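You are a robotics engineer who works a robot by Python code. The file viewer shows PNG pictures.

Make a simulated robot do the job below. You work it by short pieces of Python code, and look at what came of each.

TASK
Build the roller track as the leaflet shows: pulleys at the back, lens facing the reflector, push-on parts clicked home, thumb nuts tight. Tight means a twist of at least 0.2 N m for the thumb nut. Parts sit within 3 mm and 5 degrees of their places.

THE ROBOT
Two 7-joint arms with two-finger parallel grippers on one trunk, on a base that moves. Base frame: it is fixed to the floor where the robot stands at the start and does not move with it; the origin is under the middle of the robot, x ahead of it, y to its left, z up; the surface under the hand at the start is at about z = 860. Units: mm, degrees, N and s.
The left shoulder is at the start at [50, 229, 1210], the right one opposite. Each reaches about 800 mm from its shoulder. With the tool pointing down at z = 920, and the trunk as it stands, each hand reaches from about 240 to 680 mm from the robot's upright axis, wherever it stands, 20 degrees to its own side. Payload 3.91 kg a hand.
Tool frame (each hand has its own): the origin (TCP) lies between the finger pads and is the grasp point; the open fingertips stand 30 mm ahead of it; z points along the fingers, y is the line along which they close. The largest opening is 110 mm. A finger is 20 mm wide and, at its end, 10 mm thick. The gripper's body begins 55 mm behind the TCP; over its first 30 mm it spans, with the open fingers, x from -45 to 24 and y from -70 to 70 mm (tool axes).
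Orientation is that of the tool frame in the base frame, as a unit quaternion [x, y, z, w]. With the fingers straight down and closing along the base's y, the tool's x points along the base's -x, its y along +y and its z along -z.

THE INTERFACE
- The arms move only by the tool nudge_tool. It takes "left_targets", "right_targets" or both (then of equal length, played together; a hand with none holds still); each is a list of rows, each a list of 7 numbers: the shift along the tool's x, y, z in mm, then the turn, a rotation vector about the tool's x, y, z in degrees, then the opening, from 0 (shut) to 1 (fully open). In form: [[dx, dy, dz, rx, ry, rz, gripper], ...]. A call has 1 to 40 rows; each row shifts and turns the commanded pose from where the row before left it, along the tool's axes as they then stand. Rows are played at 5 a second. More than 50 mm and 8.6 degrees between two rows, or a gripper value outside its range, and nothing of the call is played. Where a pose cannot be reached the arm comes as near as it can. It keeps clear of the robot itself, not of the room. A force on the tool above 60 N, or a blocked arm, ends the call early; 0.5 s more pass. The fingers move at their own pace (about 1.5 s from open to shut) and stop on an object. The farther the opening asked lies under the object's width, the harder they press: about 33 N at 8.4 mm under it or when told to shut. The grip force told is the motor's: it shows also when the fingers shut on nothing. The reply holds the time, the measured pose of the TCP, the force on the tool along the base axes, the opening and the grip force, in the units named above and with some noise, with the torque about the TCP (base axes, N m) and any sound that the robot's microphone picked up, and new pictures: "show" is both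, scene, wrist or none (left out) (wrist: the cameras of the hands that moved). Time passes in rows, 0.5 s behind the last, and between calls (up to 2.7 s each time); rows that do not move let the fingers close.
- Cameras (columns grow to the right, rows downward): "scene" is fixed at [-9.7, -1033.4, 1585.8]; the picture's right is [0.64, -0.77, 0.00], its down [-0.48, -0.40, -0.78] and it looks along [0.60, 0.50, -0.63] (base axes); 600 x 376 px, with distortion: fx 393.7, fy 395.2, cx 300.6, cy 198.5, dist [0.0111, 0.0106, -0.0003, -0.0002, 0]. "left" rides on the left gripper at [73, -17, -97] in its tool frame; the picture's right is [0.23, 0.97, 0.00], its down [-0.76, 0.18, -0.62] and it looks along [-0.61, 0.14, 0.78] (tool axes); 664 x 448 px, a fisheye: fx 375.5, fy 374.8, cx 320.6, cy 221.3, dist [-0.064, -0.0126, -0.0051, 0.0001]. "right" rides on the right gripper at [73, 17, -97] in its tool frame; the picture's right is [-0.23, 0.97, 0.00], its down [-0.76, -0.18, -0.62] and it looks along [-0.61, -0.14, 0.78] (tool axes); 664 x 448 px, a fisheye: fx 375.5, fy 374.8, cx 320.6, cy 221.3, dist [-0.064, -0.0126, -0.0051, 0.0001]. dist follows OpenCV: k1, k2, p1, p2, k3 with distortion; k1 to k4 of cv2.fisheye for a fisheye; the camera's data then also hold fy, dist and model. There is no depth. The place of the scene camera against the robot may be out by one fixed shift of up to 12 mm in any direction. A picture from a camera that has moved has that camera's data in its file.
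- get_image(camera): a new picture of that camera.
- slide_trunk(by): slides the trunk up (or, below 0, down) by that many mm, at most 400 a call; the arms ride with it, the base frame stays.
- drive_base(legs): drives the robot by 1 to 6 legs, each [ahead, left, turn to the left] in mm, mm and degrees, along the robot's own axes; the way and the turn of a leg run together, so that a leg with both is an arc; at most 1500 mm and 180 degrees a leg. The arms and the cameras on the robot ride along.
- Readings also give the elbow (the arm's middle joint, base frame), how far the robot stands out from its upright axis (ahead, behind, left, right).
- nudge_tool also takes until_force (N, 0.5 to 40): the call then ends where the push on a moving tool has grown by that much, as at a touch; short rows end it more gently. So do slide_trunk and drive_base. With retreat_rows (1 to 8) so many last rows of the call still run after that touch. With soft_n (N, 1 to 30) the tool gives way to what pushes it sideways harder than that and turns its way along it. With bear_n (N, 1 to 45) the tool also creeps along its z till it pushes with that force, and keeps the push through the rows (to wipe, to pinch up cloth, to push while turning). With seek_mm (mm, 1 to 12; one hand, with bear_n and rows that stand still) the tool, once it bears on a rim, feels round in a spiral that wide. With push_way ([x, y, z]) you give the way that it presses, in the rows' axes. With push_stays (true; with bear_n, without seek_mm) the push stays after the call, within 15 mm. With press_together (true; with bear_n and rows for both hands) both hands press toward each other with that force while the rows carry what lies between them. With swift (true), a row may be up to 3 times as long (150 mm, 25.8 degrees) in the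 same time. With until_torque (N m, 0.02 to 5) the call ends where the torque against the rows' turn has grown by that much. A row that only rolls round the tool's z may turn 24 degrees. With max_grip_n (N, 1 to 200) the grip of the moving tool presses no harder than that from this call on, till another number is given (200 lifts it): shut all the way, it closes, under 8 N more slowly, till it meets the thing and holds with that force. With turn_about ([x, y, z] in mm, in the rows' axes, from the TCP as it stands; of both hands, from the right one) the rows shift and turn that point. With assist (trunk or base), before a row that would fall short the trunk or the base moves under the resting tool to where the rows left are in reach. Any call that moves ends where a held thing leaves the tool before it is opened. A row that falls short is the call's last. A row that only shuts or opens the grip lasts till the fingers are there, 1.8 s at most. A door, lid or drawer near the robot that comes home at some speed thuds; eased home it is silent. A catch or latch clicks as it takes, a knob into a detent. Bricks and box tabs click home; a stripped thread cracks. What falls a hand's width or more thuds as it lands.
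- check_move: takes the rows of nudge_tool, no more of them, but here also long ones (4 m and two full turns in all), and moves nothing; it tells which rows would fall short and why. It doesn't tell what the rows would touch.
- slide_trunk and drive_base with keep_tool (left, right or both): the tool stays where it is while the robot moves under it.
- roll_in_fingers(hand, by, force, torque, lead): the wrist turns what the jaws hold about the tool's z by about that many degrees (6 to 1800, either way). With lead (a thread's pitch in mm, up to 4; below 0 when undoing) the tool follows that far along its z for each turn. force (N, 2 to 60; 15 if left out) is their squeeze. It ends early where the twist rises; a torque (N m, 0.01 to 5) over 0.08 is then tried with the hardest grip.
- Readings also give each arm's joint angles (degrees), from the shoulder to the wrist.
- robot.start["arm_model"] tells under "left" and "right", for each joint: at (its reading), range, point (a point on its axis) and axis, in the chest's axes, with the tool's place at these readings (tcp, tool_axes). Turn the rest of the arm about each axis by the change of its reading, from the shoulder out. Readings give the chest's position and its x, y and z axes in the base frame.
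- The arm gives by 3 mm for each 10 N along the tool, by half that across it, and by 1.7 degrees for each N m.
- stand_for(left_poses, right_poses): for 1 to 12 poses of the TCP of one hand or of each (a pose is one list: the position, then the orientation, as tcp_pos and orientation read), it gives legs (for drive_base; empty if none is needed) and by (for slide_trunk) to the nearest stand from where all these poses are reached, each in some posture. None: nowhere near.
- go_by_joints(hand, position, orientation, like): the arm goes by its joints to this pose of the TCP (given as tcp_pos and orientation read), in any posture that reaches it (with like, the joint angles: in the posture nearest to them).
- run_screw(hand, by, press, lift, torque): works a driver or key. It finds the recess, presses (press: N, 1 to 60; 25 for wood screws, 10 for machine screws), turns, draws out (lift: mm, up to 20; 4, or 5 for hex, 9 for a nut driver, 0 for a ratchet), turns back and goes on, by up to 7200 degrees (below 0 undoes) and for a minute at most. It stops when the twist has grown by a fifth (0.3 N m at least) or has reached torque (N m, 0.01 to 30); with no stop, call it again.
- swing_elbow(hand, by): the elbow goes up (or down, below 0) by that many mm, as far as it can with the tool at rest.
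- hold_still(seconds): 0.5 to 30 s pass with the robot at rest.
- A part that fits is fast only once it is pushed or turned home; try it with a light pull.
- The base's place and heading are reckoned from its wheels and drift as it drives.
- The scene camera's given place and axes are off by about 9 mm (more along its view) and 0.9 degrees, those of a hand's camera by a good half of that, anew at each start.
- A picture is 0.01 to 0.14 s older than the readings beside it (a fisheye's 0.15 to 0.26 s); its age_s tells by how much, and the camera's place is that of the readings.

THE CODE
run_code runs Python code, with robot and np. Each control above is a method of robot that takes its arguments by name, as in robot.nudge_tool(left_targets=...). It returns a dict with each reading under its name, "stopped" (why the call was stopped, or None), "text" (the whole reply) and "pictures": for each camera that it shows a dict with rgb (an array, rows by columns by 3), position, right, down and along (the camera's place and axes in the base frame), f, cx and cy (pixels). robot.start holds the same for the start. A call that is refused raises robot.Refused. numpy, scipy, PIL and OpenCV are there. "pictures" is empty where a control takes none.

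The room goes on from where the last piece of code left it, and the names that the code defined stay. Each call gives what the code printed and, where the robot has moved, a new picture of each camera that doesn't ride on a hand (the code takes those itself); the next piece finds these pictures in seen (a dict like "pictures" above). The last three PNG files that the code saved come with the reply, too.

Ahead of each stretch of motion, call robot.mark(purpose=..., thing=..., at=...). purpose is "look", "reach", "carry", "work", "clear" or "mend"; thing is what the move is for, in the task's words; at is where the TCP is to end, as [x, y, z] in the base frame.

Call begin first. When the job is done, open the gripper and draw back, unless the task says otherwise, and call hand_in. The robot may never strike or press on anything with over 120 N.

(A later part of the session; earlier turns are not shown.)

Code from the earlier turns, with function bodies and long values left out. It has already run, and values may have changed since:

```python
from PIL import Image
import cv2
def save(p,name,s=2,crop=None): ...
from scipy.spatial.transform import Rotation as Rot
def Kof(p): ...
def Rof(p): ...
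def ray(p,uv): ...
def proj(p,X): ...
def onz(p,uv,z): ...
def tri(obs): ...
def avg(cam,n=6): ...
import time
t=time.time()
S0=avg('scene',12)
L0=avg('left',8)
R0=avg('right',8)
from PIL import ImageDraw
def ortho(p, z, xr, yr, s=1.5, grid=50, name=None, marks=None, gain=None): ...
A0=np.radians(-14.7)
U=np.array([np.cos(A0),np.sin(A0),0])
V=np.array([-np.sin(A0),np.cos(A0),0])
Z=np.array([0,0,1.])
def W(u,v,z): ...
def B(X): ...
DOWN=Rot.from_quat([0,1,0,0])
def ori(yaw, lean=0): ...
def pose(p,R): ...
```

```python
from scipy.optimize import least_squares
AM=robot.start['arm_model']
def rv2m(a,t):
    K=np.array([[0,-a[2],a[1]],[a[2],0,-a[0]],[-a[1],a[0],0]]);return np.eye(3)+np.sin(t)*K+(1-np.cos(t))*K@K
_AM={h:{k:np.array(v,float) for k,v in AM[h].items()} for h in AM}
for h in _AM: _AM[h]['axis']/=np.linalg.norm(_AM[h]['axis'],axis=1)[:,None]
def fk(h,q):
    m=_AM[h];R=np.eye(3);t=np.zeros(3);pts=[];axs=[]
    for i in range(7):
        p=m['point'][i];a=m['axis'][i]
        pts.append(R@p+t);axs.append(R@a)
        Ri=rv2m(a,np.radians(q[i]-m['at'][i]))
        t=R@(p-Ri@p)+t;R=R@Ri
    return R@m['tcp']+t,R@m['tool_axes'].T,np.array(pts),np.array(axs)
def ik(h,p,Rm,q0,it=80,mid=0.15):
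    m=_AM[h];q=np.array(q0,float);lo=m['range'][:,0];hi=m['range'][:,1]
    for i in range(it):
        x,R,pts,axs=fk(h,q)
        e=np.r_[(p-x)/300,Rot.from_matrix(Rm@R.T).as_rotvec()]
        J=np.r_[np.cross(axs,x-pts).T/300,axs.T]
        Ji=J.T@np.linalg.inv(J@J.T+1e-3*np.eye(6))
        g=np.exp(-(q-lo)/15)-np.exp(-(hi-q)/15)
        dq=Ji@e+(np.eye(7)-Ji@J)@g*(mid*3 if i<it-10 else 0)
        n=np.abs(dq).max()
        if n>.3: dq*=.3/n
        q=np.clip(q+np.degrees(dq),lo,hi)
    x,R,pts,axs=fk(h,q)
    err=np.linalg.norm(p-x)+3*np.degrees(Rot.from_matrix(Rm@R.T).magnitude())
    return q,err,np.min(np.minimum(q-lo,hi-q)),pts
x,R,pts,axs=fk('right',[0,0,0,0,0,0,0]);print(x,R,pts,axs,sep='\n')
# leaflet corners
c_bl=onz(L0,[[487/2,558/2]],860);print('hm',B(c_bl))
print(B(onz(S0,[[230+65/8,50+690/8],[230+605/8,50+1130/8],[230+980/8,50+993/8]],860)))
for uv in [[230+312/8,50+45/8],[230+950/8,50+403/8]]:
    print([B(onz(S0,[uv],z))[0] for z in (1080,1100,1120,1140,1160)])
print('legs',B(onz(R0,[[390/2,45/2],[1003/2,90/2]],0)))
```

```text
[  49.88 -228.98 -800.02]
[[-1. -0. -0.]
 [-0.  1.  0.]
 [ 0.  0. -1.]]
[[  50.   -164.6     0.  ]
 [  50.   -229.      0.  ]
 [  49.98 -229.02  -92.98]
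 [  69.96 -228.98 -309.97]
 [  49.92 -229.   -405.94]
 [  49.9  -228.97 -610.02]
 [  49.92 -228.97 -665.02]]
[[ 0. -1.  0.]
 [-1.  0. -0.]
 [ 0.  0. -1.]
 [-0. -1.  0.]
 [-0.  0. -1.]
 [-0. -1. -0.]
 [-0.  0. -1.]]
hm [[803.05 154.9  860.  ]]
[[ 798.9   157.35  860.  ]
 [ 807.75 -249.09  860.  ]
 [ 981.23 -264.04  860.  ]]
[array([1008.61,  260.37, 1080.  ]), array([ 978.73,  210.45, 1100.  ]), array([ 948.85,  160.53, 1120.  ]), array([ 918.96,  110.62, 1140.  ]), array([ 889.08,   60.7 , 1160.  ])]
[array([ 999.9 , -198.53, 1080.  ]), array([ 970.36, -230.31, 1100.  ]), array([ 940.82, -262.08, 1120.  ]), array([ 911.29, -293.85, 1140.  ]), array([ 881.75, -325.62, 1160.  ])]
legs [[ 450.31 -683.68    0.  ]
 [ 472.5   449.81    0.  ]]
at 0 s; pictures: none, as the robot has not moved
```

```python
def tochest(stand,p,R):
    u,v,hd,dz=stand
    Rc=Rot.from_euler('z',hd+np.degrees(A0),degrees=True).as_matrix();c=W(u,v,1210+dz)
    return Rc.T@(p-c),Rc.T@R.as_matrix()
a0=np.degrees(A0)
blocks0=[(431,-440),(629,-507),(699,-576),(816,-509),(828,-594),(839,-322),(876,-442),(921,-595)]
T=[('b%d'%i,W(u,v,900),None) for i,(u,v) in enumerate(blocks0)]+[('n%d'%i,W(u,v,895),None) for i,(u,v) in enumerate([(439,-551),(504,-669),(859,-674)])]
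T+=[('pBL',W(759,-5,930),90),('pBR',W(759,-230,930),90),('pFL',W(543,-5,930),90),('pFR',W(543,-230,930),90),('pFRh',W(543,-230,1040),90),('sBL',W(759,40,1000),90),('post',W(543,-320,990),90),('bar0',W(737,-535,895),90),('bar1',W(987,-540,895),90),('b0h',W(431,-440,1000),None)]
seeds=[[10,50,0,90,-50,60,-60],[30,90,60,90,0,60,0]]
def ev(stand,T=T,h='right',seeds=seeds):
    out=[]
    for nm,p,yaw in T:
        best=None
        for y in ([yaw] if yaw is not None else [45]):
            pc,Rc=tochest(stand,p,ori(y+a0))
            for s in seeds:
                q,err,mg,pts=ik(h,pc,Rc,s,50)
                sc=mg if err<2 else -err
                if best is None or sc>best[0]: best=(sc,q)
        out.append((nm,best))
    return out
t=time.time()
for st in [(190,-300,45,0),(190,-300,45,-80),(190,-300,60,-50),(170,-280,75,-50),(200,-260,35,-60)]:
    o=ev(st);print(st,' '.join('%s:%d'%(n,b[0]) for n,b in o))
    if st==(190,-300,45,-80):
        for n,b in o: print('   ',n,np.round(b[1]))
print(time.time()-t)
```

```text
(190, -300, 45, 0) b0:-143 b1:11 b2:30 b3:-45 b4:24 b5:4 b6:-43 b7:-135 n0:-93 n1:14 n2:32 pBL:29 pBR:27 pFL:31 pFR:8 pFRh:5 sBL:24 post:-60 bar0:33 bar1:-54 b0h:-295
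(190, -300, 45, -80) b0:-268 b1:6 b2:25 b3:-44 b4:-90 b5:5 b6:-40 b7:-128 n0:-179 n1:9 n2:-143 pBL:25 pBR:18 pFL:31 pFR:4 pFRh:8 sBL:19 post:-48 bar0:30 bar1:-118 b0h:-216
    b0 [ -66.    2.   36.  144. -142.  106. -172.]
    b1 [102.  -0. 105. 138.  93.  71.  44.]
    b2 [101.  15. 102. 118.  88.  72.  48.]
    b3 [  59.  103.  -73.   96.  -84.   76. -172.]
    b4 [  73.  108.  -87.   86.  -84.   77. -172.]
    b5 [  75.   75.  -79.   88.  -94.   87. -167.]
    b6 [  50.   85.  -54.   81.  -92.   86. -172.]
    b7 [  45.   89.  -52.   54.  -87.   84. -172.]
    n0 [111.  33. 100. 144. 105.  67. -17.]
    n1 [109.  46.  93. 135.  92.  69.  -1.]
    n2 [  73.  104.  -89.   66.  -79.   77. -172.]
    pBL [ 89.  23. -90.  54.  90. -89. -14.]
    pBR [-48. 127.  29. 101. 112. -63. -16.]
    pFL [ 94.  20. -97.  93.  94. -84.  27.]
    pFR [-47. 132.  40. 139.  98. -60.  32.]
    pFRh [-33. 128.  51. 135. 120. -76.  22.]
    sBL [ 95.   8. -89.  30.  91. -96. -23.]
    post [  74.   82.  -57.  144.  -77.  100. -156.]
    bar0 [100.   9. 104. 113.  87.  71.  14.]
    bar1 [-66. 120.  14.  22. -25.  76.  83.]
    b0h [ -62.   37.  125.  144.  -39.  115. -145.]
(190, -300, 60, -50) b0:-219 b1:7 b2:28 b3:-85 b4:40 b5:3 b6:-54 b7:0 n0:-58 n1:19 n2:-194 pBL:-37 pBR:-54 pFL:28 pFR:-52 pFRh:-34 sBL:-46 post:-124 bar0:31 bar1:24 b0h:-268
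(170, -280, 75, -50) b0:-118 b1:19 b2:41 b3:43 b4:40 b5:36 b6:-120 b7:-234 n0:9 n1:37 n2:28 pBL:-38 pBR:29 pFL:19 pFR:-111 pFRh:-83 sBL:-39 post:-160 bar0:43 bar1:-27 b0h:-121
(200, -260, 35, -60) b0:-235 b1:-15 b2:13 b3:-52 b4:-99 b5:1 b6:-51 b7:-143 n0:-137 n1:13 n2:-154 pBL:27 pBR:26 pFL:32 pFR:6 pFRh:8 sBL:21 post:-43 bar0:24 bar1:-162 b0h:-214
2.5598840713500977
at 0 s; pictures: none, as the robot has not moved
```

```python
def wrap(a): return (a+180)%360-180
def aik(h,p,Rm,n=72):
    # all postures (mirror for the left arm)
    if h=='left':
        Mi=np.diag([1,-1,1.]); p=Mi@p; Rm=Mi@Rm@Mi
    S=np.array([50,-229,0.]);w=p-190*Rm[:,2]-S;d=np.linalg.norm(w)
    l1=np.hypot(20,310);l2=np.hypot(20,300)
    c=(d*d-l1*l1-l2*l2)/(2*l1*l2)
    if abs(c)>1: return np.zeros((0,7)),np.zeros((0,3)),np.zeros(0)
    q4=np.arccos(c)+np.arctan(20/310)+np.arctan(20/300)
    R4=rv2m([0,-1,0],q4);w0=np.array([20,0,-310.])+R4@np.array([-20,0,-300.])
    Ra=Rot.align_vectors([w/d],[w0/d])[0]
    Rs=Rot.from_rotvec(np.outer(np.arange(n)*2*np.pi/n,w/d))*Ra
    e=-Rs.as_euler('YXZ',degrees=True);el=Rs.apply([20,0,-310.])+S
    Rw=(Rs*Rot.from_matrix(R4)).inv()*Rot.from_matrix(Rm)*DOWN.inv()
    f=-Rw.as_euler('ZYZ',degrees=True)
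    Q=[];E=[]
    for e_ in (e,np.c_[wrap(e[:,0]+180),wrap(180-e[:,1]),wrap(e[:,2]+180)]):
        for f_ in (f,np.c_[wrap(f[:,0]+180),-f[:,1],wrap(f[:,2]+180)]):
            Q.append(np.c_[e_,np.full(n,np.degrees(q4)),f_]);E.append(el)
    Q=np.concatenate(Q);E=np.concatenate(E);rg=_AM['right']['range']
    if h=='left': E=E*[1,-1,1]
    return Q,E,np.min(np.minimum(Q-rg[:,0],rg[:,1]-Q),1)
print(fk('left',np.zeros(7))[3])
def ev(stand,T,h='right',br=1,pr=False):
    s=''
    for nm,p,yaw in T:
        Q,E,mg=aik(h,*tochest(stand,p,ori(yaw+a0)))
        ok=(Q[:,5]*br>0)&(E[:,2]+1210+stand[3]>1080)&(Q[:,2]<60)
        if not ok.any(): s+=' %s:--'%nm; continue
        i=np.argmax(np.where(ok,mg,-999)); s+=' %s:%d'%(nm,mg[i])
        if pr: print(nm,np.round(Q[i]),np.round(E[i]))
    print(stand,s)
T=[('b%d'%i,W(u,v,900),-90) for i,(u,v) in enumerate(blocks0)][1:]+[('b1h',W(629,-507,1000),-90)]
T+=[('B%d'%i,W(759,-5-75*i,930),-90) for i in (0,3)]+[('F%d'%i,W(543,-5-75*i,z),-90) for i in range(4) for z in (930,1010)]+[('sBL',W(759,40,1000),-90),('bar0',W(737,-535,895),-90),('bar1',W(987,-540,895),-90)]
import warnings;warnings.filterwarnings('ignore')
for st in [(190,-300,45,0),(190,-300,45,60),(190,-270,45,30),(190,-330,60,0),(190,-330,60,40),(200,-250,35,0),(200,-270,40,0),(200,-240,30,0)]: ev(st,T)
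ev((195,-280,45,0),T,pr=True)
```

```text
[[ 0. -1.  0.]
 [ 1.  0. -0.]
 [ 0. -0.  1.]
 [-0. -1. -0.]
 [ 0. -0.  1.]
 [ 0. -1.  0.]
 [ 0. -0.  1.]]
(190, -300, 45, 0)  b1:11 b2:28 b3:48 b4:44 b5:44 b6:43 b7:44 b1h:5 B0:38 B3:38 F0:40 F0:37 F1:35 F1:33 F2:20 F2:18 F3:8 F3:4 sBL:30 bar0:35 bar1:--
(190, -300, 45, 60)  b1:17 b2:35 b3:54 b4:51 b5:50 b6:53 b7:37 b1h:8 B0:40 B3:44 F0:40 F0:40 F1:40 F1:34 F2:25 F2:19 F3:13 F3:6 sBL:25 bar0:40 bar1:--
(190, -270, 45, 30)  b1:16 b2:30 b3:49 b4:46 b5:46 b6:48 b7:36 b1h:8 B0:41 B3:43 F0:41 F0:39 F1:31 F1:27 F2:17 F2:13 F3:6 F3:0 sBL:36 bar0:38 bar1:--
(190, -330, 60, 0)  b1:8 b2:19 b3:31 b4:30 b5:51 b6:44 b7:44 b1h:-5 B0:39 B3:37 F0:39 F0:37 F1:28 F1:25 F2:13 F2:10 F3:1 F3:-2 sBL:33 bar0:22 bar1:24
(190, -330, 60, 40)  b1:12 b2:27 b3:36 b4:36 b5:52 b6:48 b7:49 b1h:3 B0:43 B3:39 F0:42 F0:37 F1:30 F1:26 F2:16 F2:11 F3:4 F3:-1 sBL:37 bar0:29 bar1:--
(200, -250, 35, 0)  b1:15 b2:34 b3:43 b4:51 b5:41 b6:43 b7:34 b1h:10 B0:36 B3:40 F0:35 F0:36 F1:33 F1:31 F2:19 F2:16 F3:7 F3:4 sBL:26 bar0:39 bar1:--
(200, -270, 40, 0)  b1:12 b2:31 b3:51 b4:48 b5:42 b6:43 b7:43 b1h:7 B0:40 B3:39 F0:38 F0:39 F1:33 F1:30 F2:18 F2:15 F3:6 F3:3 sBL:31 bar0:36 bar1:--
(200, -240, 30, 0)  b1:17 b2:37 b3:44 b4:45 b5:42 b6:41 b7:23 b1h:12 B0:29 B3:39 F0:32 F0:32 F1:36 F1:33 F2:21 F2:19 F3:10 F3:6 sBL:15 bar0:42 bar1:--
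b1 [-27. 135. -57. 132. 146.   4. 102.] [ 154. -459.  180.]
b2 [ 40. 121. -90. 113. -81.  40. -57.] [ -40. -506.  108.]
b3 [ 66. 101. -93.  92. -86.  63. -54.] [  16. -537.   14.]
b4 [ 56. 104. -90.  81. -75.  59. -72.] [   4. -535.   31.]
b5 [  83.   75. -103.   87.  -91.   70.  -33.] [ 146. -524.  -17.]
b6 [ 60.  85. -80.  78. -88.  70. -53.] [  90. -536.  -19.]
b7 [ 62.  86. -88.  48. -73.  69. -86.] [  89. -537.  -20.]
b1h [ 31. 140. -72. 138. -75.  43. -46.] [ -61. -443.  196.]
B0 [  88.   25. -105.   59.  -83.   75.  -12.] [ 338. -345.  -16.]
B3 [  86.   68. -102.  102.  -95.   75.  -11.] [ 183. -509.  -13.]
F0 [  91.   21. -108.   96.  -90.   72.   30.] [ 346. -322.    1.]
F0 [ 101.   22. -106.   98.  -81.   77.   29.] [ 340. -328.   52.]
F1 [  96.   32. -114.  113.  -94.   69.   36.] [ 322. -377.   20.]
F1 [ 112.   31. -117.  115.  -79.   69.   33.] [ 308. -375.   94.]
F2 [ 106.   40. -128.  127.  -97.   61.   40.] [ 291. -416.   57.]
F2 [ 125.   39. -131.  130.  -79.   60.   33.] [ 263. -411.  134.]
F3 [ 115.   50. -141.  139. -104.   58.   41.] [ 244. -460.   74.]
F3 [ 135.   52. -142.  143.  -84.   61.   32.] [ 204. -464.  132.]
sBL [  96.   15. -112.   45.  -71.   80.  -18.] [ 353. -292.   26.]
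bar0 [ 54. 113. -92. 109. -88.  52. -50.] [ -31. -523.   59.]
(195, -280, 45, 0)  b1:11 b2:26 b3:46 b4:42 b5:43 b6:44 b7:45 b1h:6 B0:39 B3:39 F0:38 F0:37 F1:31 F1:28 F2:16 F2:13 F3:4 F3:1 sBL:34 bar0:34 bar1:--
at 0 s; pictures: none, as the robot has not moved
```

```python
ST={'r':robot.start}
def upd(r):
    if 'right_tcp_pos' in r: ST['r']=r
    return r
def leg_to(u,v,hd):
    x,y,h=ST['r']['robot x, y, heading'];t=W(u,v,0)[:2]-[x,y];th=np.radians(wrap(hd+a0-h));a=np.radians(h)+th/2
    k=1 if abs(th)<1e-4 else (th/2)/np.sin(th/2)
    return [float(k*(np.cos(a)*t[0]+np.sin(a)*t[1])),float(k*(-np.sin(a)*t[0]+np.cos(a)*t[1])),float(np.degrees(th))]
def tcp_after(h,u,v,hd):
    x,y,hh=ST['r']['robot x, y, heading'];p=np.array(ST['r'][h+'_tcp_pos'])-[x,y,0]
    return [float(a) for a in Rot.from_euler('z',hd+a0-hh,degrees=True).apply(p)+W(u,v,0)]
lg=leg_to(190,-270,40);print(lg)
robot.mark(purpose='reach',thing='push-on blocks and frame of the roller track',at=tcp_after('right',190,-270,40))
r=upd(robot.drive_base(legs=[lg]));print(r['text'])
print(B(list(r['robot x, y, heading'][:2])+[0]))
R1=avg('right',4);L1=avg('left',4)
save(R1,'a.png');save(L1,'b.png')
```

```text
[42.596563784696926, -331.18731155931937, 25.300000000000015]
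time: 3.6
left_tcp_pos: [495.3, -144.1, 1179.5]
left_orientation: [-0.223, 0.975, 0.0, 0.001]
left_wrist_force: [0.5, -0.5, -0.1]
left_torque: [-0.02, -0.02, -0.02]
left_grip_width: 109.9
left_grip_force: 0.0
left_joint angles: [115.5, 11.4, -92.5, 87.5, -65.2, 93.6, -103.6]
left_elbow: [292.1, 72.9, 1343.7]
right_tcp_pos: [527.3, -475.0, 1213.0]
right_orientation: [-0.222, 0.975, 0.001, -0.001]
right_wrist_force: [-0.7, 1.0, -0.6]
right_torque: [-0.01, 0.01, -0.03]
right_grip_width: 110.0
right_grip_force: 0.0
right_joint angles: [1.5, 116.4, 25.6, 121.3, -53.4, 96.9, -140.7]
right_elbow: [389.0, -738.5, 1355.5]
trunk travel left (down, up): [-430.0, 73.0]
robot x, y, heading: [115.8, -310.8, 25.8]
stands out: [461.0, 295.0, 326.0, 576.0]
chest position: [113.3, -311.0, 1209.3]
chest axes: [[0.901, 0.4338, 0.0002], [-0.4338, 0.901, -0.0004], [-0.0004, 0.0003, 1.0]]
[ 190.88 -271.24    0.  ]
at 4 s; pictures: scene, a.png, b.png
```

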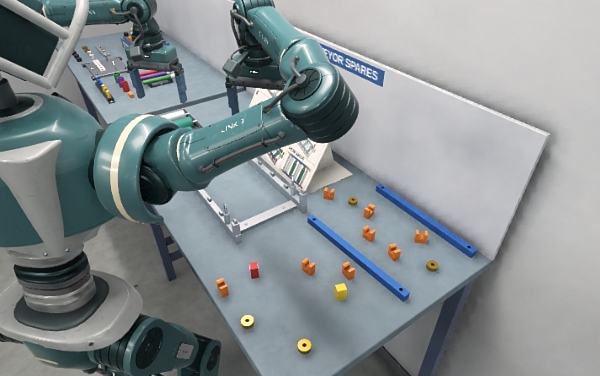

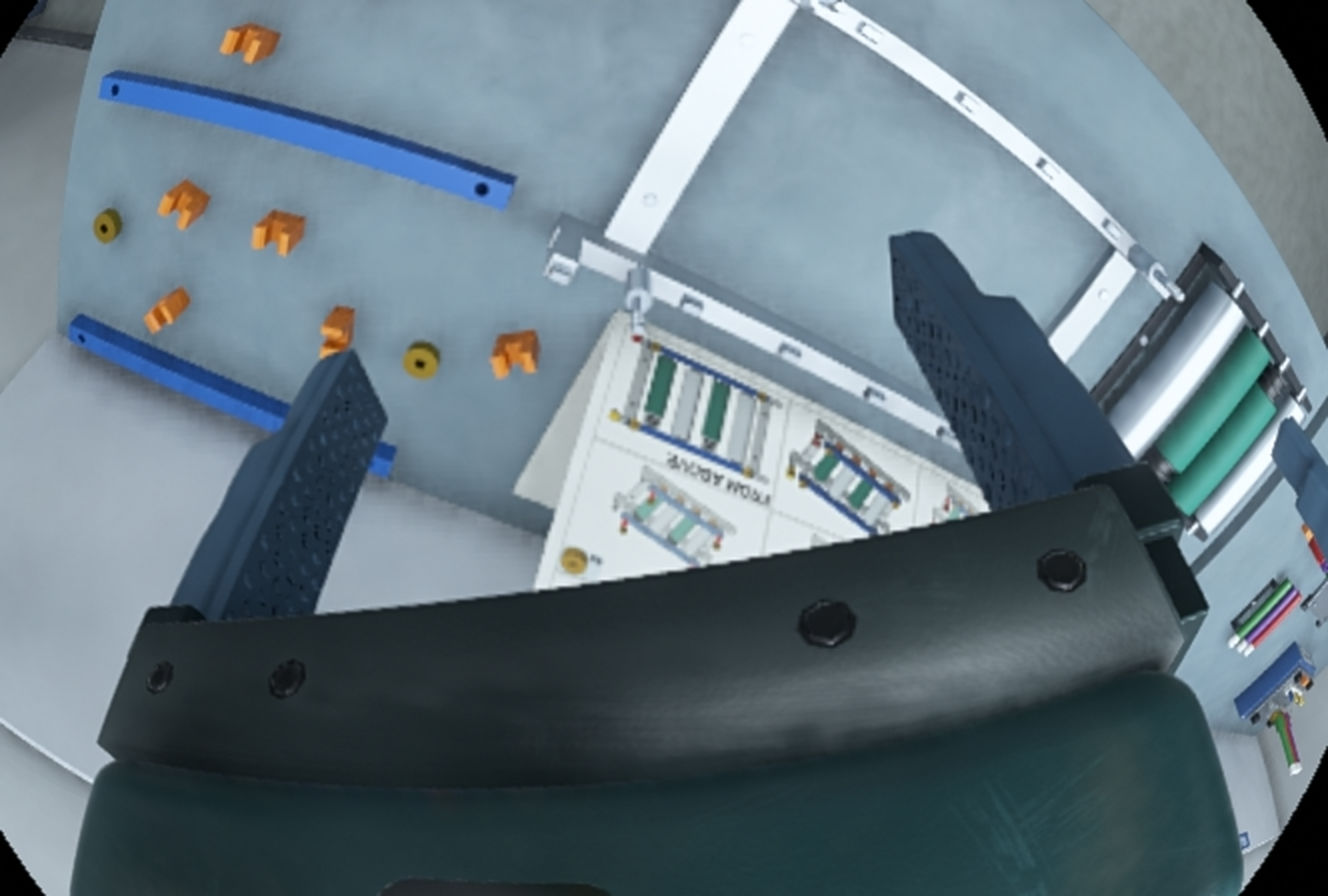

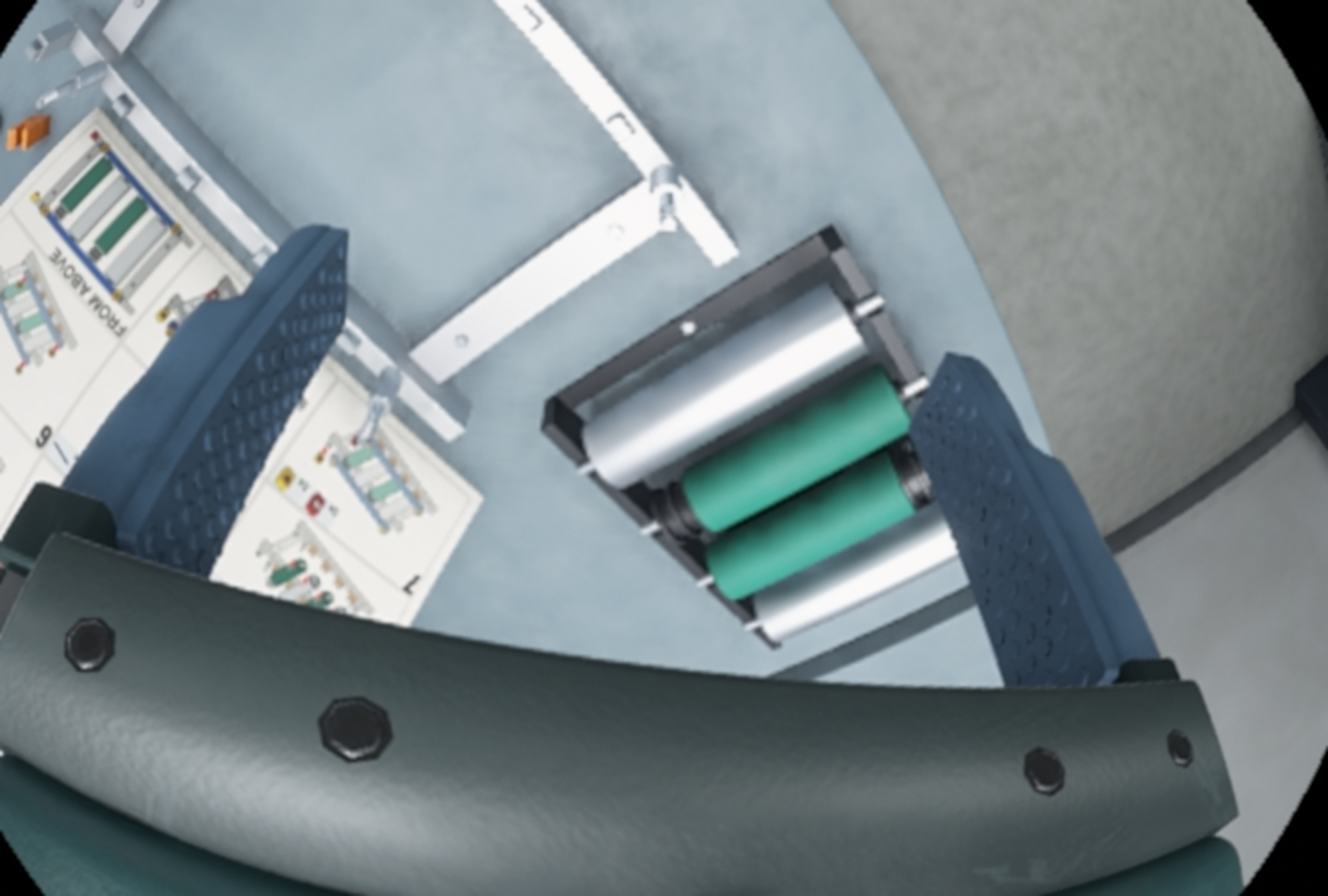

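```python
def planeview(p,o,ex,ey,w,h,s,name=None,gain=None):
    H=int(h*s);Wd=int(w*s)
    a,b=np.meshgrid((np.arange(Wd)+.5)/s,(np.arange(H)+.5)/s)
    X=o+a.reshape(-1,1)*ex+b.reshape(-1,1)*ey
    uv=proj(p,X).astype(np.float32).reshape(H,Wd,2)
    im=cv2.remap(p['rgb'],uv[...,0],uv[...,1],cv2.INTER_CUBIC)
    if gain: im=np.clip((im.astype(float)-gain[0])*255/(gain[1]-gain[0]),0,255).astype(np.uint8)
    I=Image.fromarray(im)
    if name: I.save(name)
    return I
ey=W(803,0,860)-W(947,0,1118);ey/=np.linalg.norm(ey)
planeview(R1,W(947,170,1118)+ey*80,-V,ey,440,240,3.4,'a.png')
planeview(L1,W(947,170,1118)+ey*80,-V,ey,440,240,3.4,'b.png')
planeview(S0,W(947,170,1118),-V,ey,440,320,3,'c.png');
```

```text
at 4 s; pictures: a.png, b.png, c.png
```

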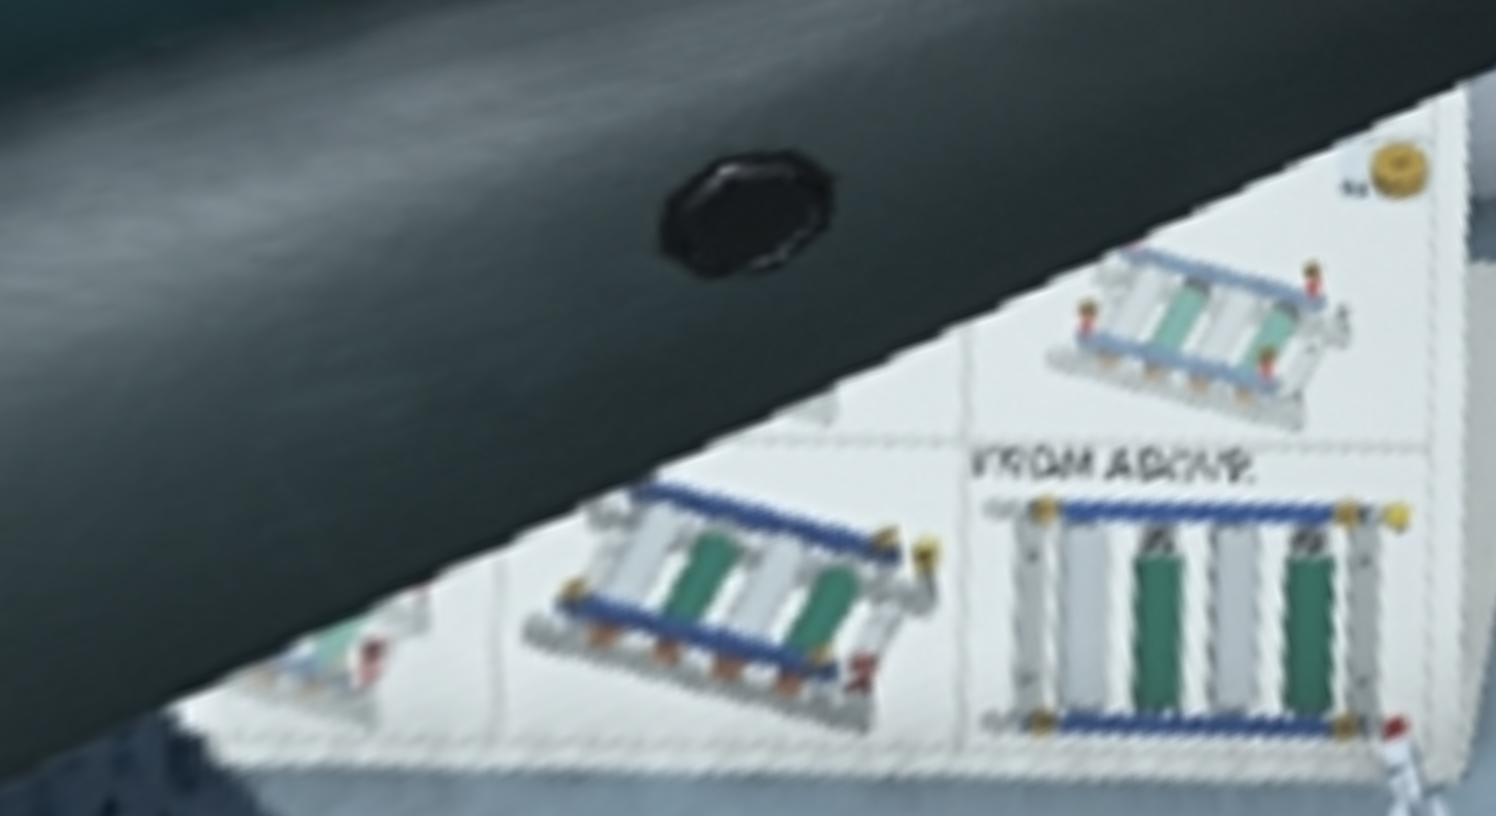

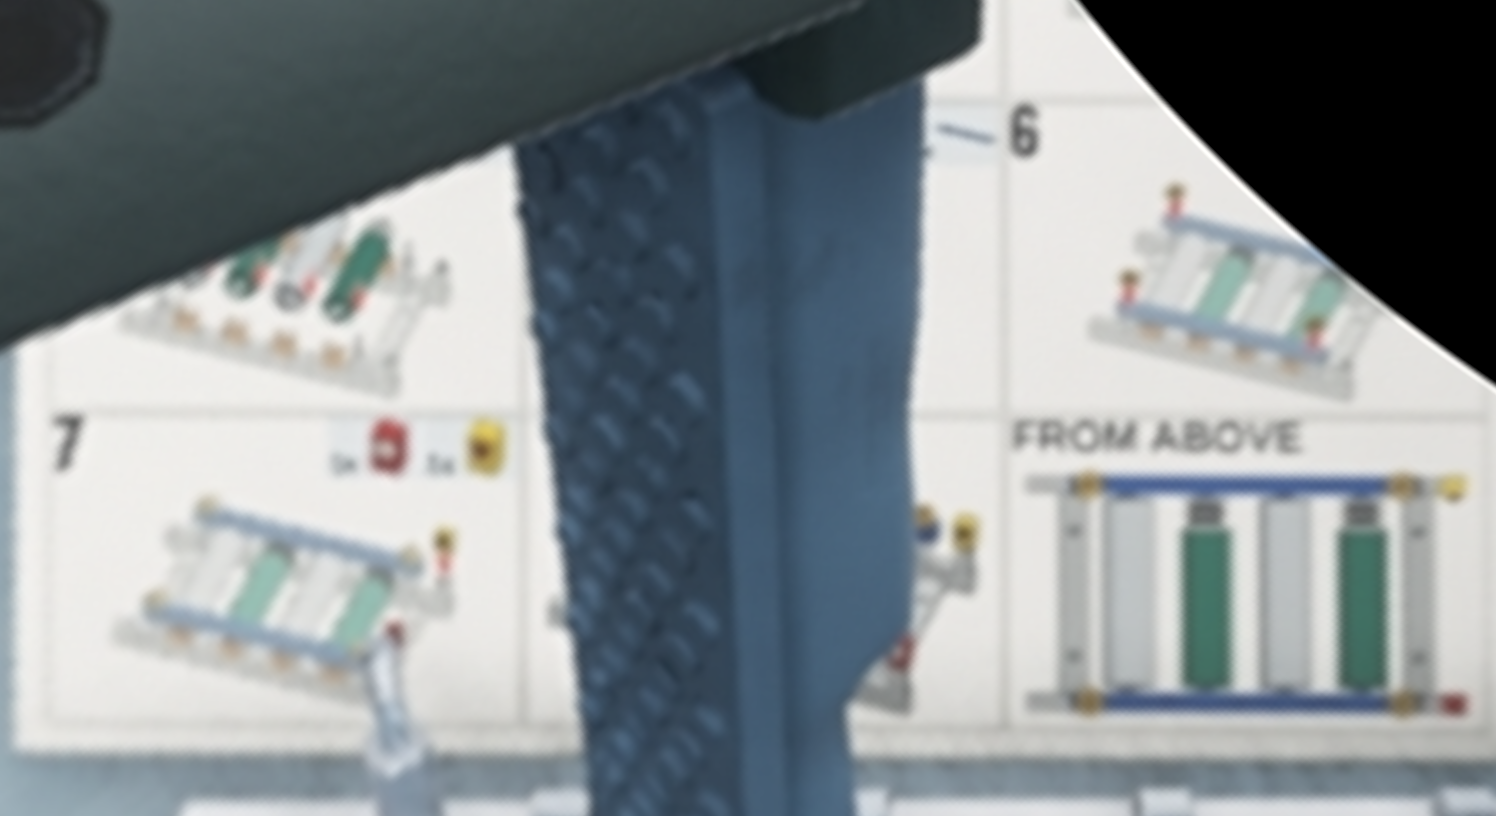

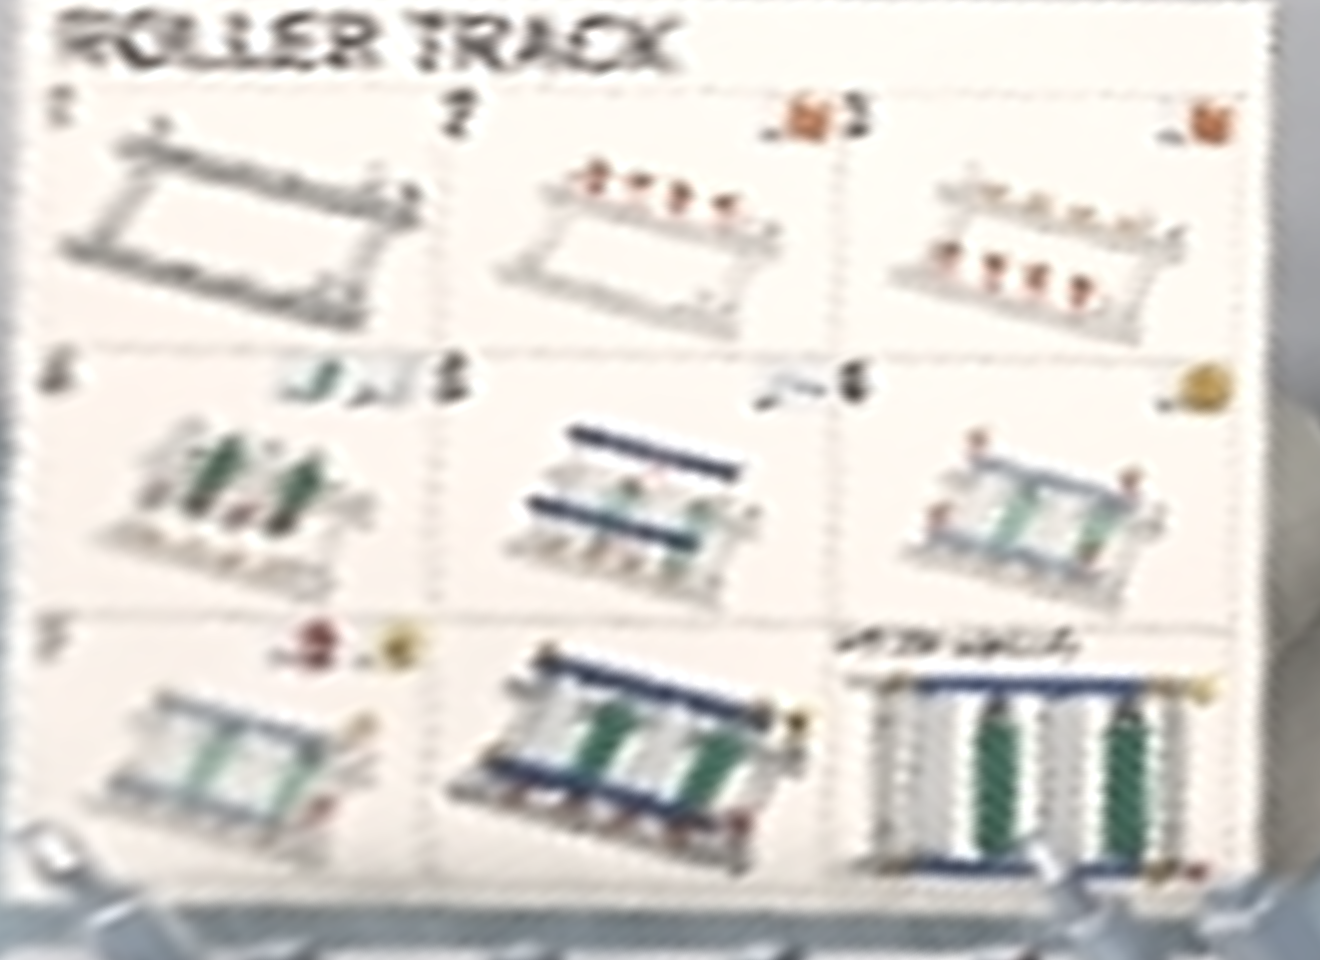

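```python
def bortho(p,z,ur,vr,s=3,grid=50,name=None,marks=None,gain=None):
    I=planeview(p,W(ur[1],vr[1],z),-V,-U,vr[1]-vr[0],ur[1]-ur[0],s,gain=gain);d=ImageDraw.Draw(I,'RGBA');Wd,H=I.size
    if grid:
        for x in np.arange(np.ceil(ur[0]/grid)*grid,ur[1],grid):
            v=(ur[1]-x)*s; d.line([(0,v),(Wd,v)],fill=(255,0,0,50)); d.text((2,v),'%g'%x,fill=(255,0,0,255))
        for y in np.arange(np.ceil(vr[0]/grid)*grid,vr[1],grid):
            u=(vr[1]-y)*s; d.line([(u,0),(u,H)],fill=(255,0,0,50)); d.text((u+2,2),'%g'%y,fill=(255,0,0,255))
    if marks is not None:
        for m in marks:
            u=(vr[1]-m[1])*s;v=(ur[1]-m[0])*s; d.line([(u-5,v),(u+5,v)],fill=(0,255,0,255)); d.line([(u,v-5),(u,v+5)],fill=(0,255,0,255))
    if name: I.save(name)
    return I
bortho(R1,895,(500,1030),(-740,-180),2.6,name='a.png')
bortho(R1,895,(500,830),(-360,120),3,name='b.png')
S1=avg('scene',6)
save(S1,'c.png',6,(120,0,370,160))
```

```text
at 4 s; pictures: a.png, b.png, c.png
```

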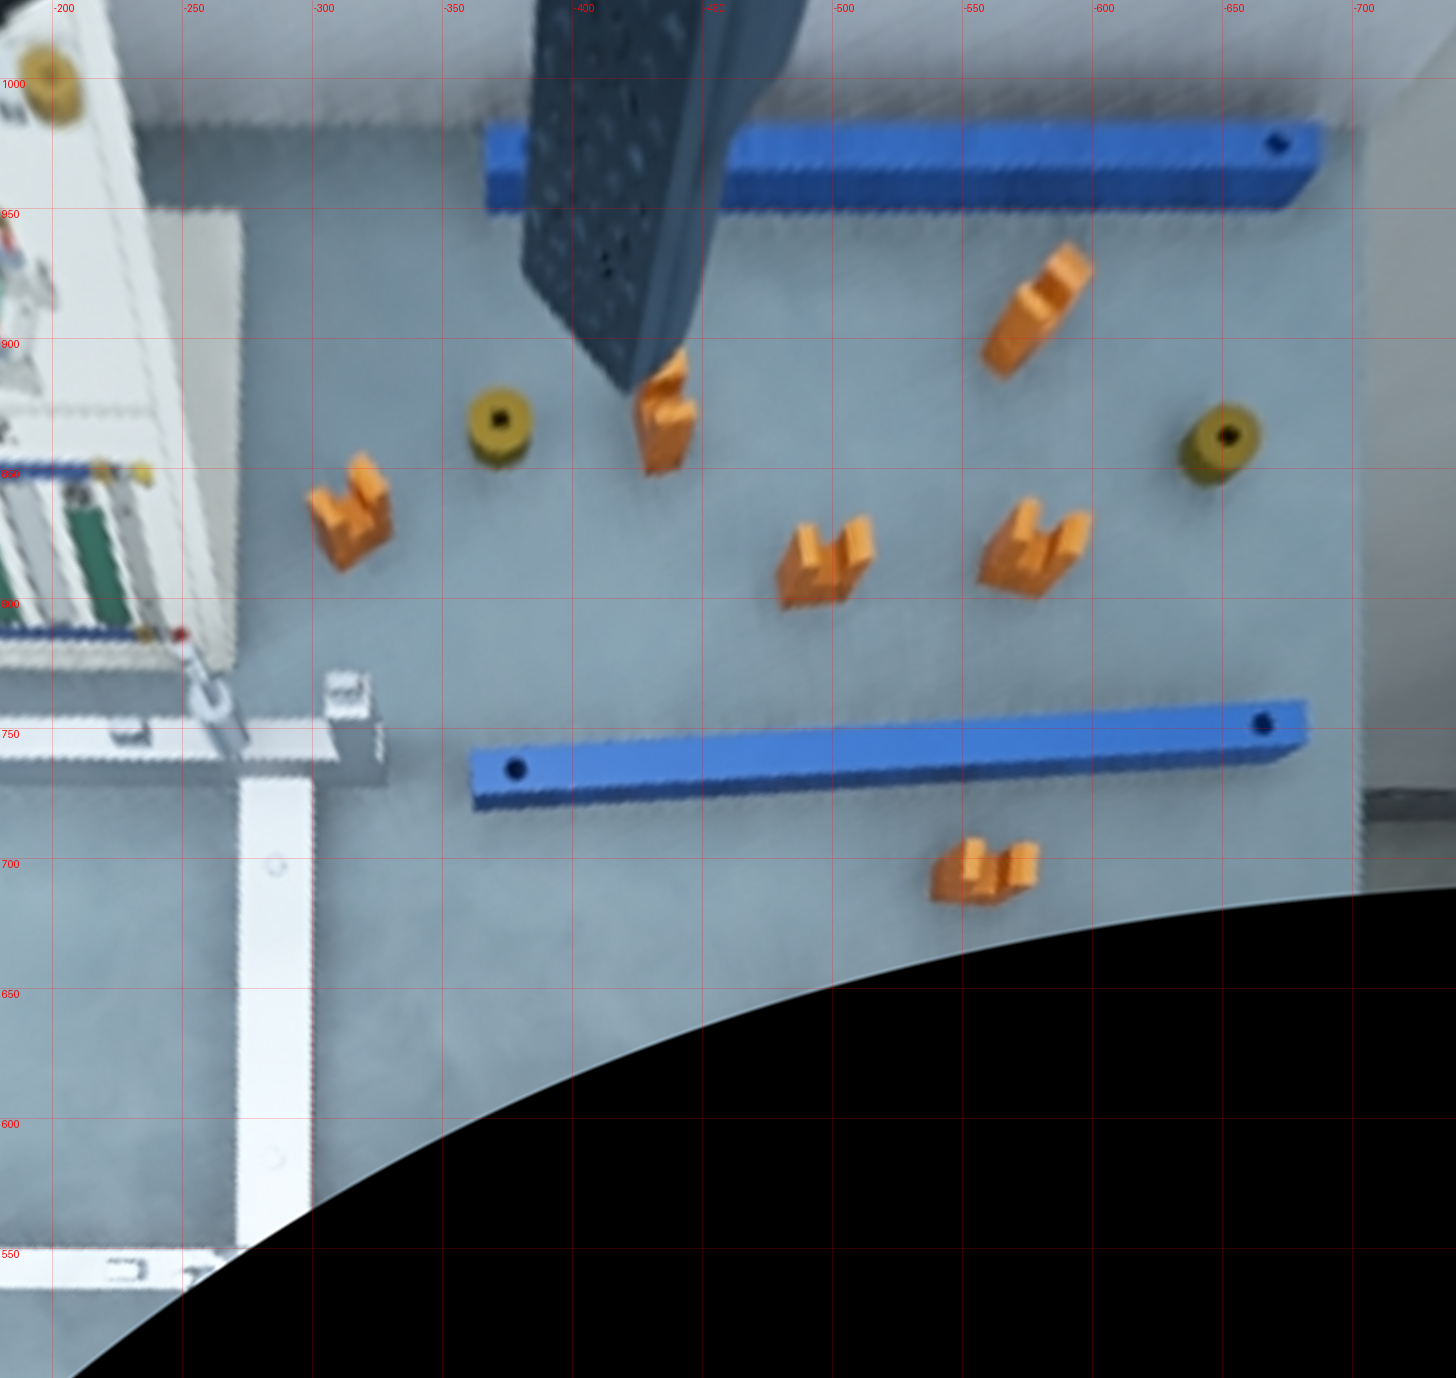

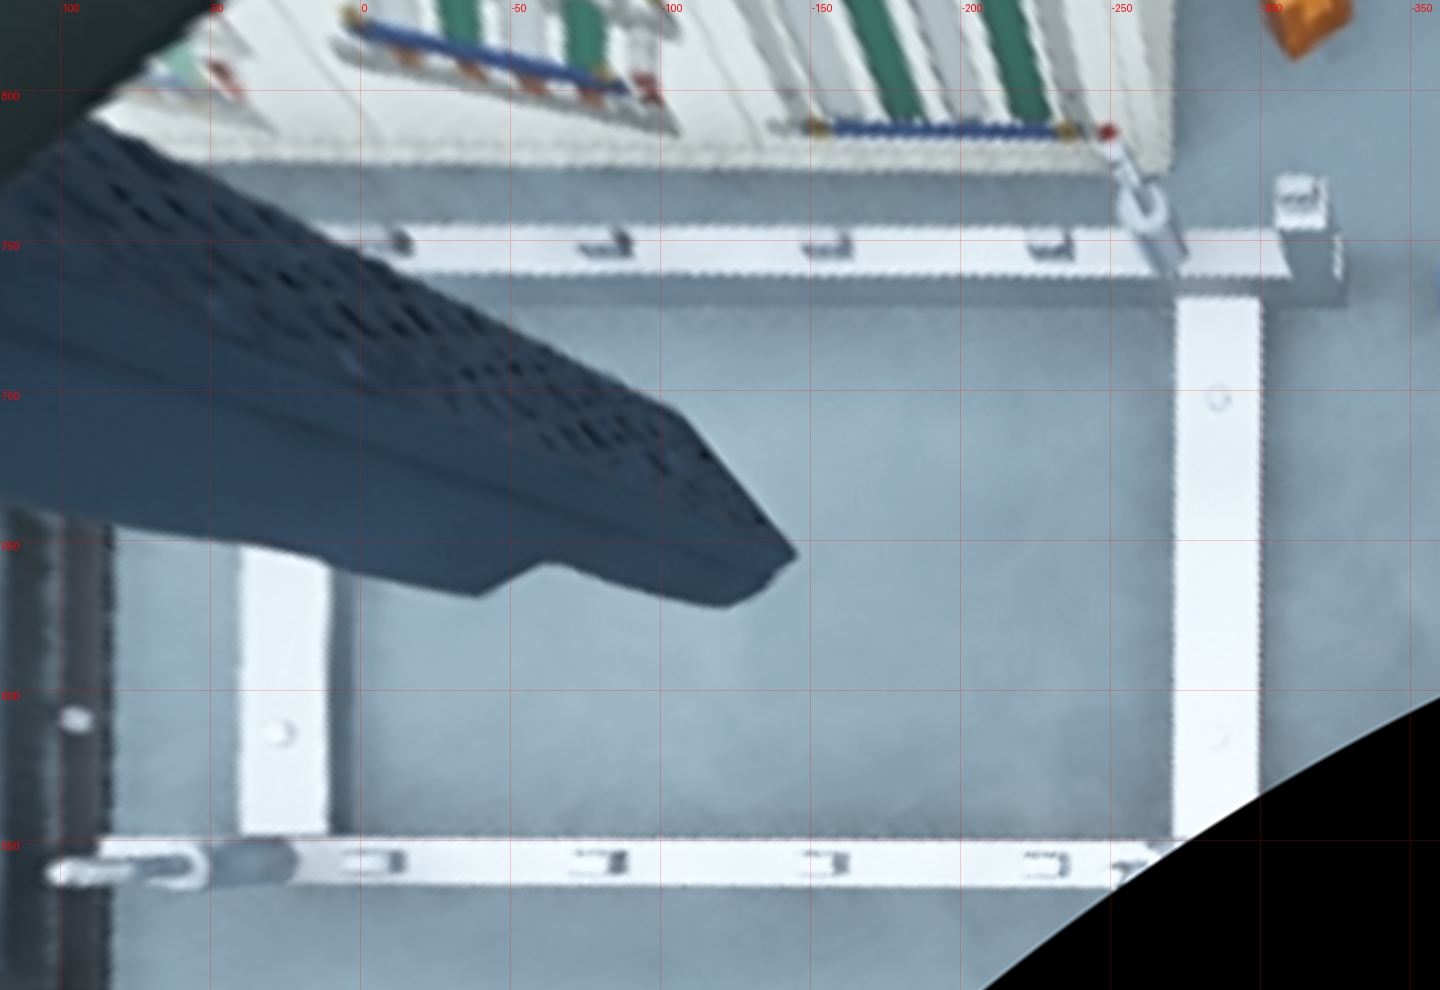

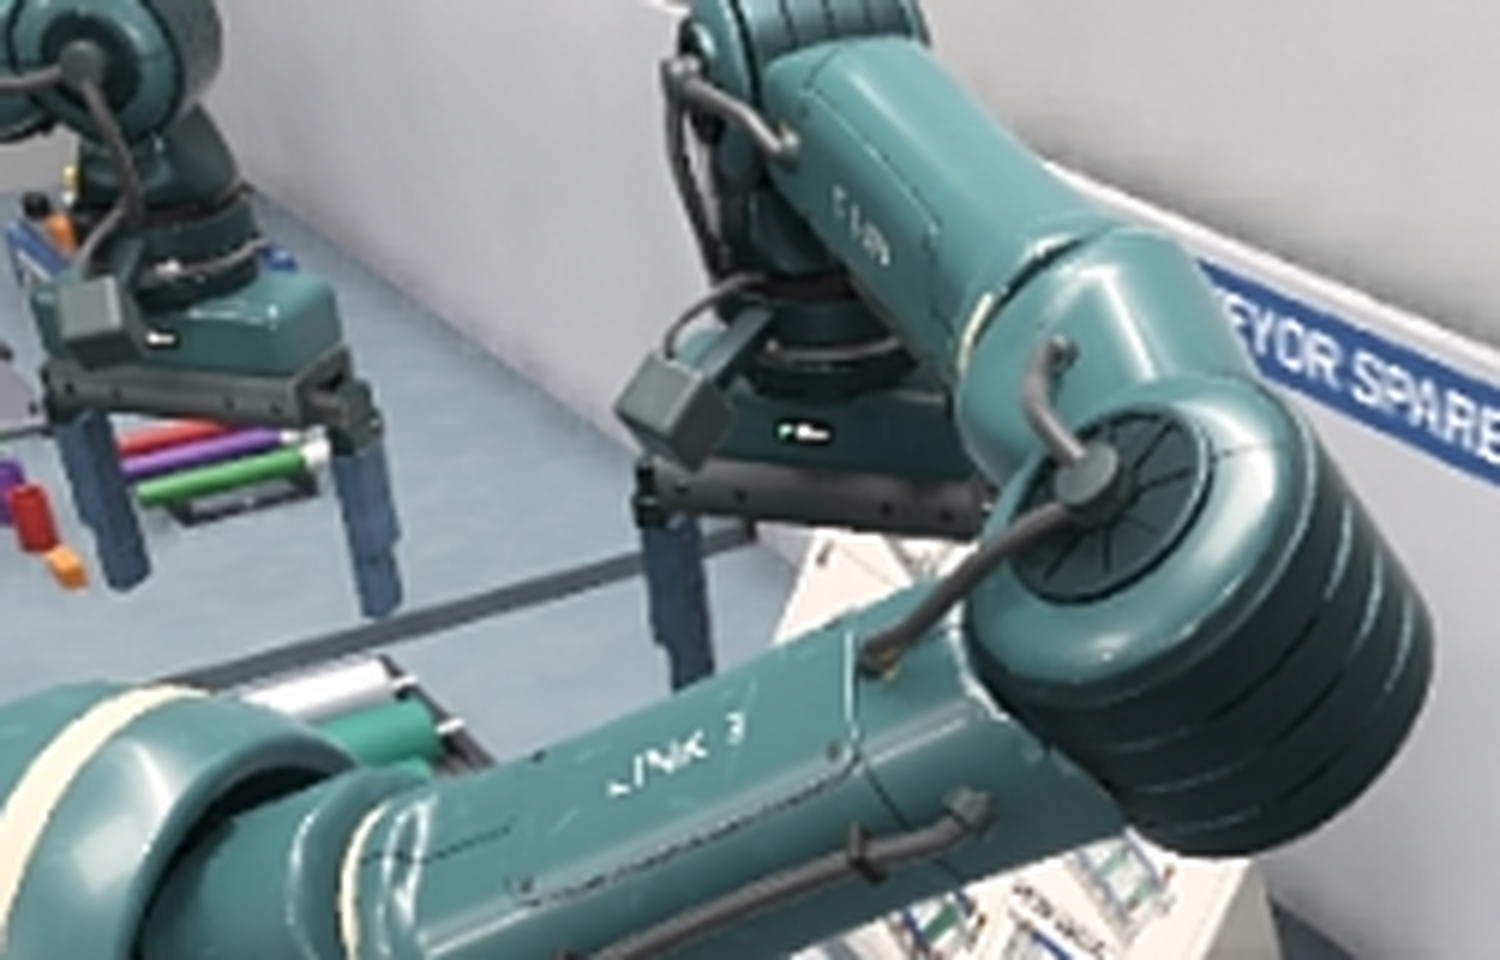

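```python
RB=Rot.from_euler('z',a0,degrees=True)
def s2pose(s): # s=(u,v,z,yaw,lean,roll,grip) in bench axes
    return W(*s[:3]),RB*Rot.from_euler('ZYX',[s[3],-s[4],s[5]],degrees=True)*DOWN
def pose2s(p,R,g,yref=0):
    e=(RB.inv()*R*DOWN.inv()).as_euler('ZYX',degrees=True)
    return np.r_[B(p),yref+wrap(e[0]-yref),-e[1],e[2],g]
GR={'left':110.,'right':110.};YW={'left':40.,'right':40.}
def meas(h,r=None):
    r=r or ST['r'];return pose2s(r[h+'_tcp_pos'],Rot.from_quat(r[h+'_orientation']),GR[h],YW[h])
def dense(keys,blend):
    keys=[np.array(k,float) for k in keys];pts=[keys[0]]
    for i in range(1,len(keys)-1):
        a,b,c=keys[i-1:i+2];bl=blend[i-1] if hasattr(blend,'__len__') else blend
        la=max(np.linalg.norm((b-a)[:3]),1e-6);lc=max(np.linalg.norm((c-b)[:3]),1e-6)
        p=b+(a-b)*min(bl/la,.5);q=b+(c-b)*min(bl/lc,.5);s=pts[-1]
        pts+=[s+(p-s)*t for t in np.linspace(0,1,40)[1:]]
        pts+=[(1-t)**2*p+2*t*(1-t)*b+t*t*q for t in np.linspace(0,1,20)[1:]]
    s=pts[-1];pts+=[s+(keys[-1]-s)*t for t in np.linspace(0,1,40)[1:]]
    return np.array(pts)
def sample(keys,blend=40,v=42,w=8,n=None,ramp=2.):
    D=dense(keys,blend);d=np.diff(D,axis=0)
    c=np.maximum.reduce([np.linalg.norm(d[:,:3],axis=1)/v,np.linalg.norm(d[:,3:6],axis=1)/w,np.abs(d[:,6])/14,np.full(len(d),1e-9)])
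    s=np.r_[0,np.cumsum(c)];L=s[-1]
    N=n or max(int(np.ceil(L+ramp if L>ramp else 2*np.sqrt(L*ramp))),1)
    vel=np.minimum(1,np.minimum(np.arange(N)+.5,N-.5-np.arange(N))/ramp);t=np.cumsum(vel)/vel.sum()*L
    return np.array([np.interp(t,s,D[:,k]) for k in range(7)]).T
def torows(s0,S):
    p,R=s2pose(s0);rows=[]
    for s in S:
        p2,R2=s2pose(s);rows.append([float(a) for a in np.r_[R.inv().apply(p2-p),np.degrees((R.inv()*R2).as_rotvec()),np.clip(s[6]/110,0,1)]]);p,R=p2,R2
    return rows
def K(u,v,z,yaw,g,lean=0,roll=0): return np.array([u,v,z,yaw,lean,roll,g],float)
def mark(purpose,thing,s): robot.mark(purpose=purpose,thing=thing,at=[round(float(a),1) for a in W(*s[:3])])
def rep(r,h):
    print('t%.1f'%r['time'],h,meas(h,r)[:6],'F',B(r[h+'_wrist_force']),'T',B(r[h+'_torque']),'grip',r[h+'_grip_width'],r[h+'_grip_force'],'q',np.round(r[h+'_joint angles']),'stop:',r['stopped'])
    ex={k:v for k,v in r.items() if k not in robot.start}
    if ex: print('   ',ex)
sr=meas('right');sl=meas('left');print(sr,sl)
kr=[sr,K(800,-490,1100,-75,50),K(820,-499,1010,-83,50)]
kl=[sl,K(400,200,1180,140,90),K(190,279,1180,230,80)]
n=max(len(sample(kr)),len(sample(kl,blend=100)));print(n)
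rr=torows(sr,sample(kr,n=n));rl=torows(sl,sample(kl,blend=100,n=n))
print(robot.check_move(left_targets=rl,right_targets=rr)['text'])
```

```text
[ 630.58 -325.65 1213.     40.35   -0.09    0.14  110.  ] [ 515.65  -13.7  1179.5    40.47    0.11   -0.03  110.  ]
26
every row is in reach
at 4 s; pictures: scene
```

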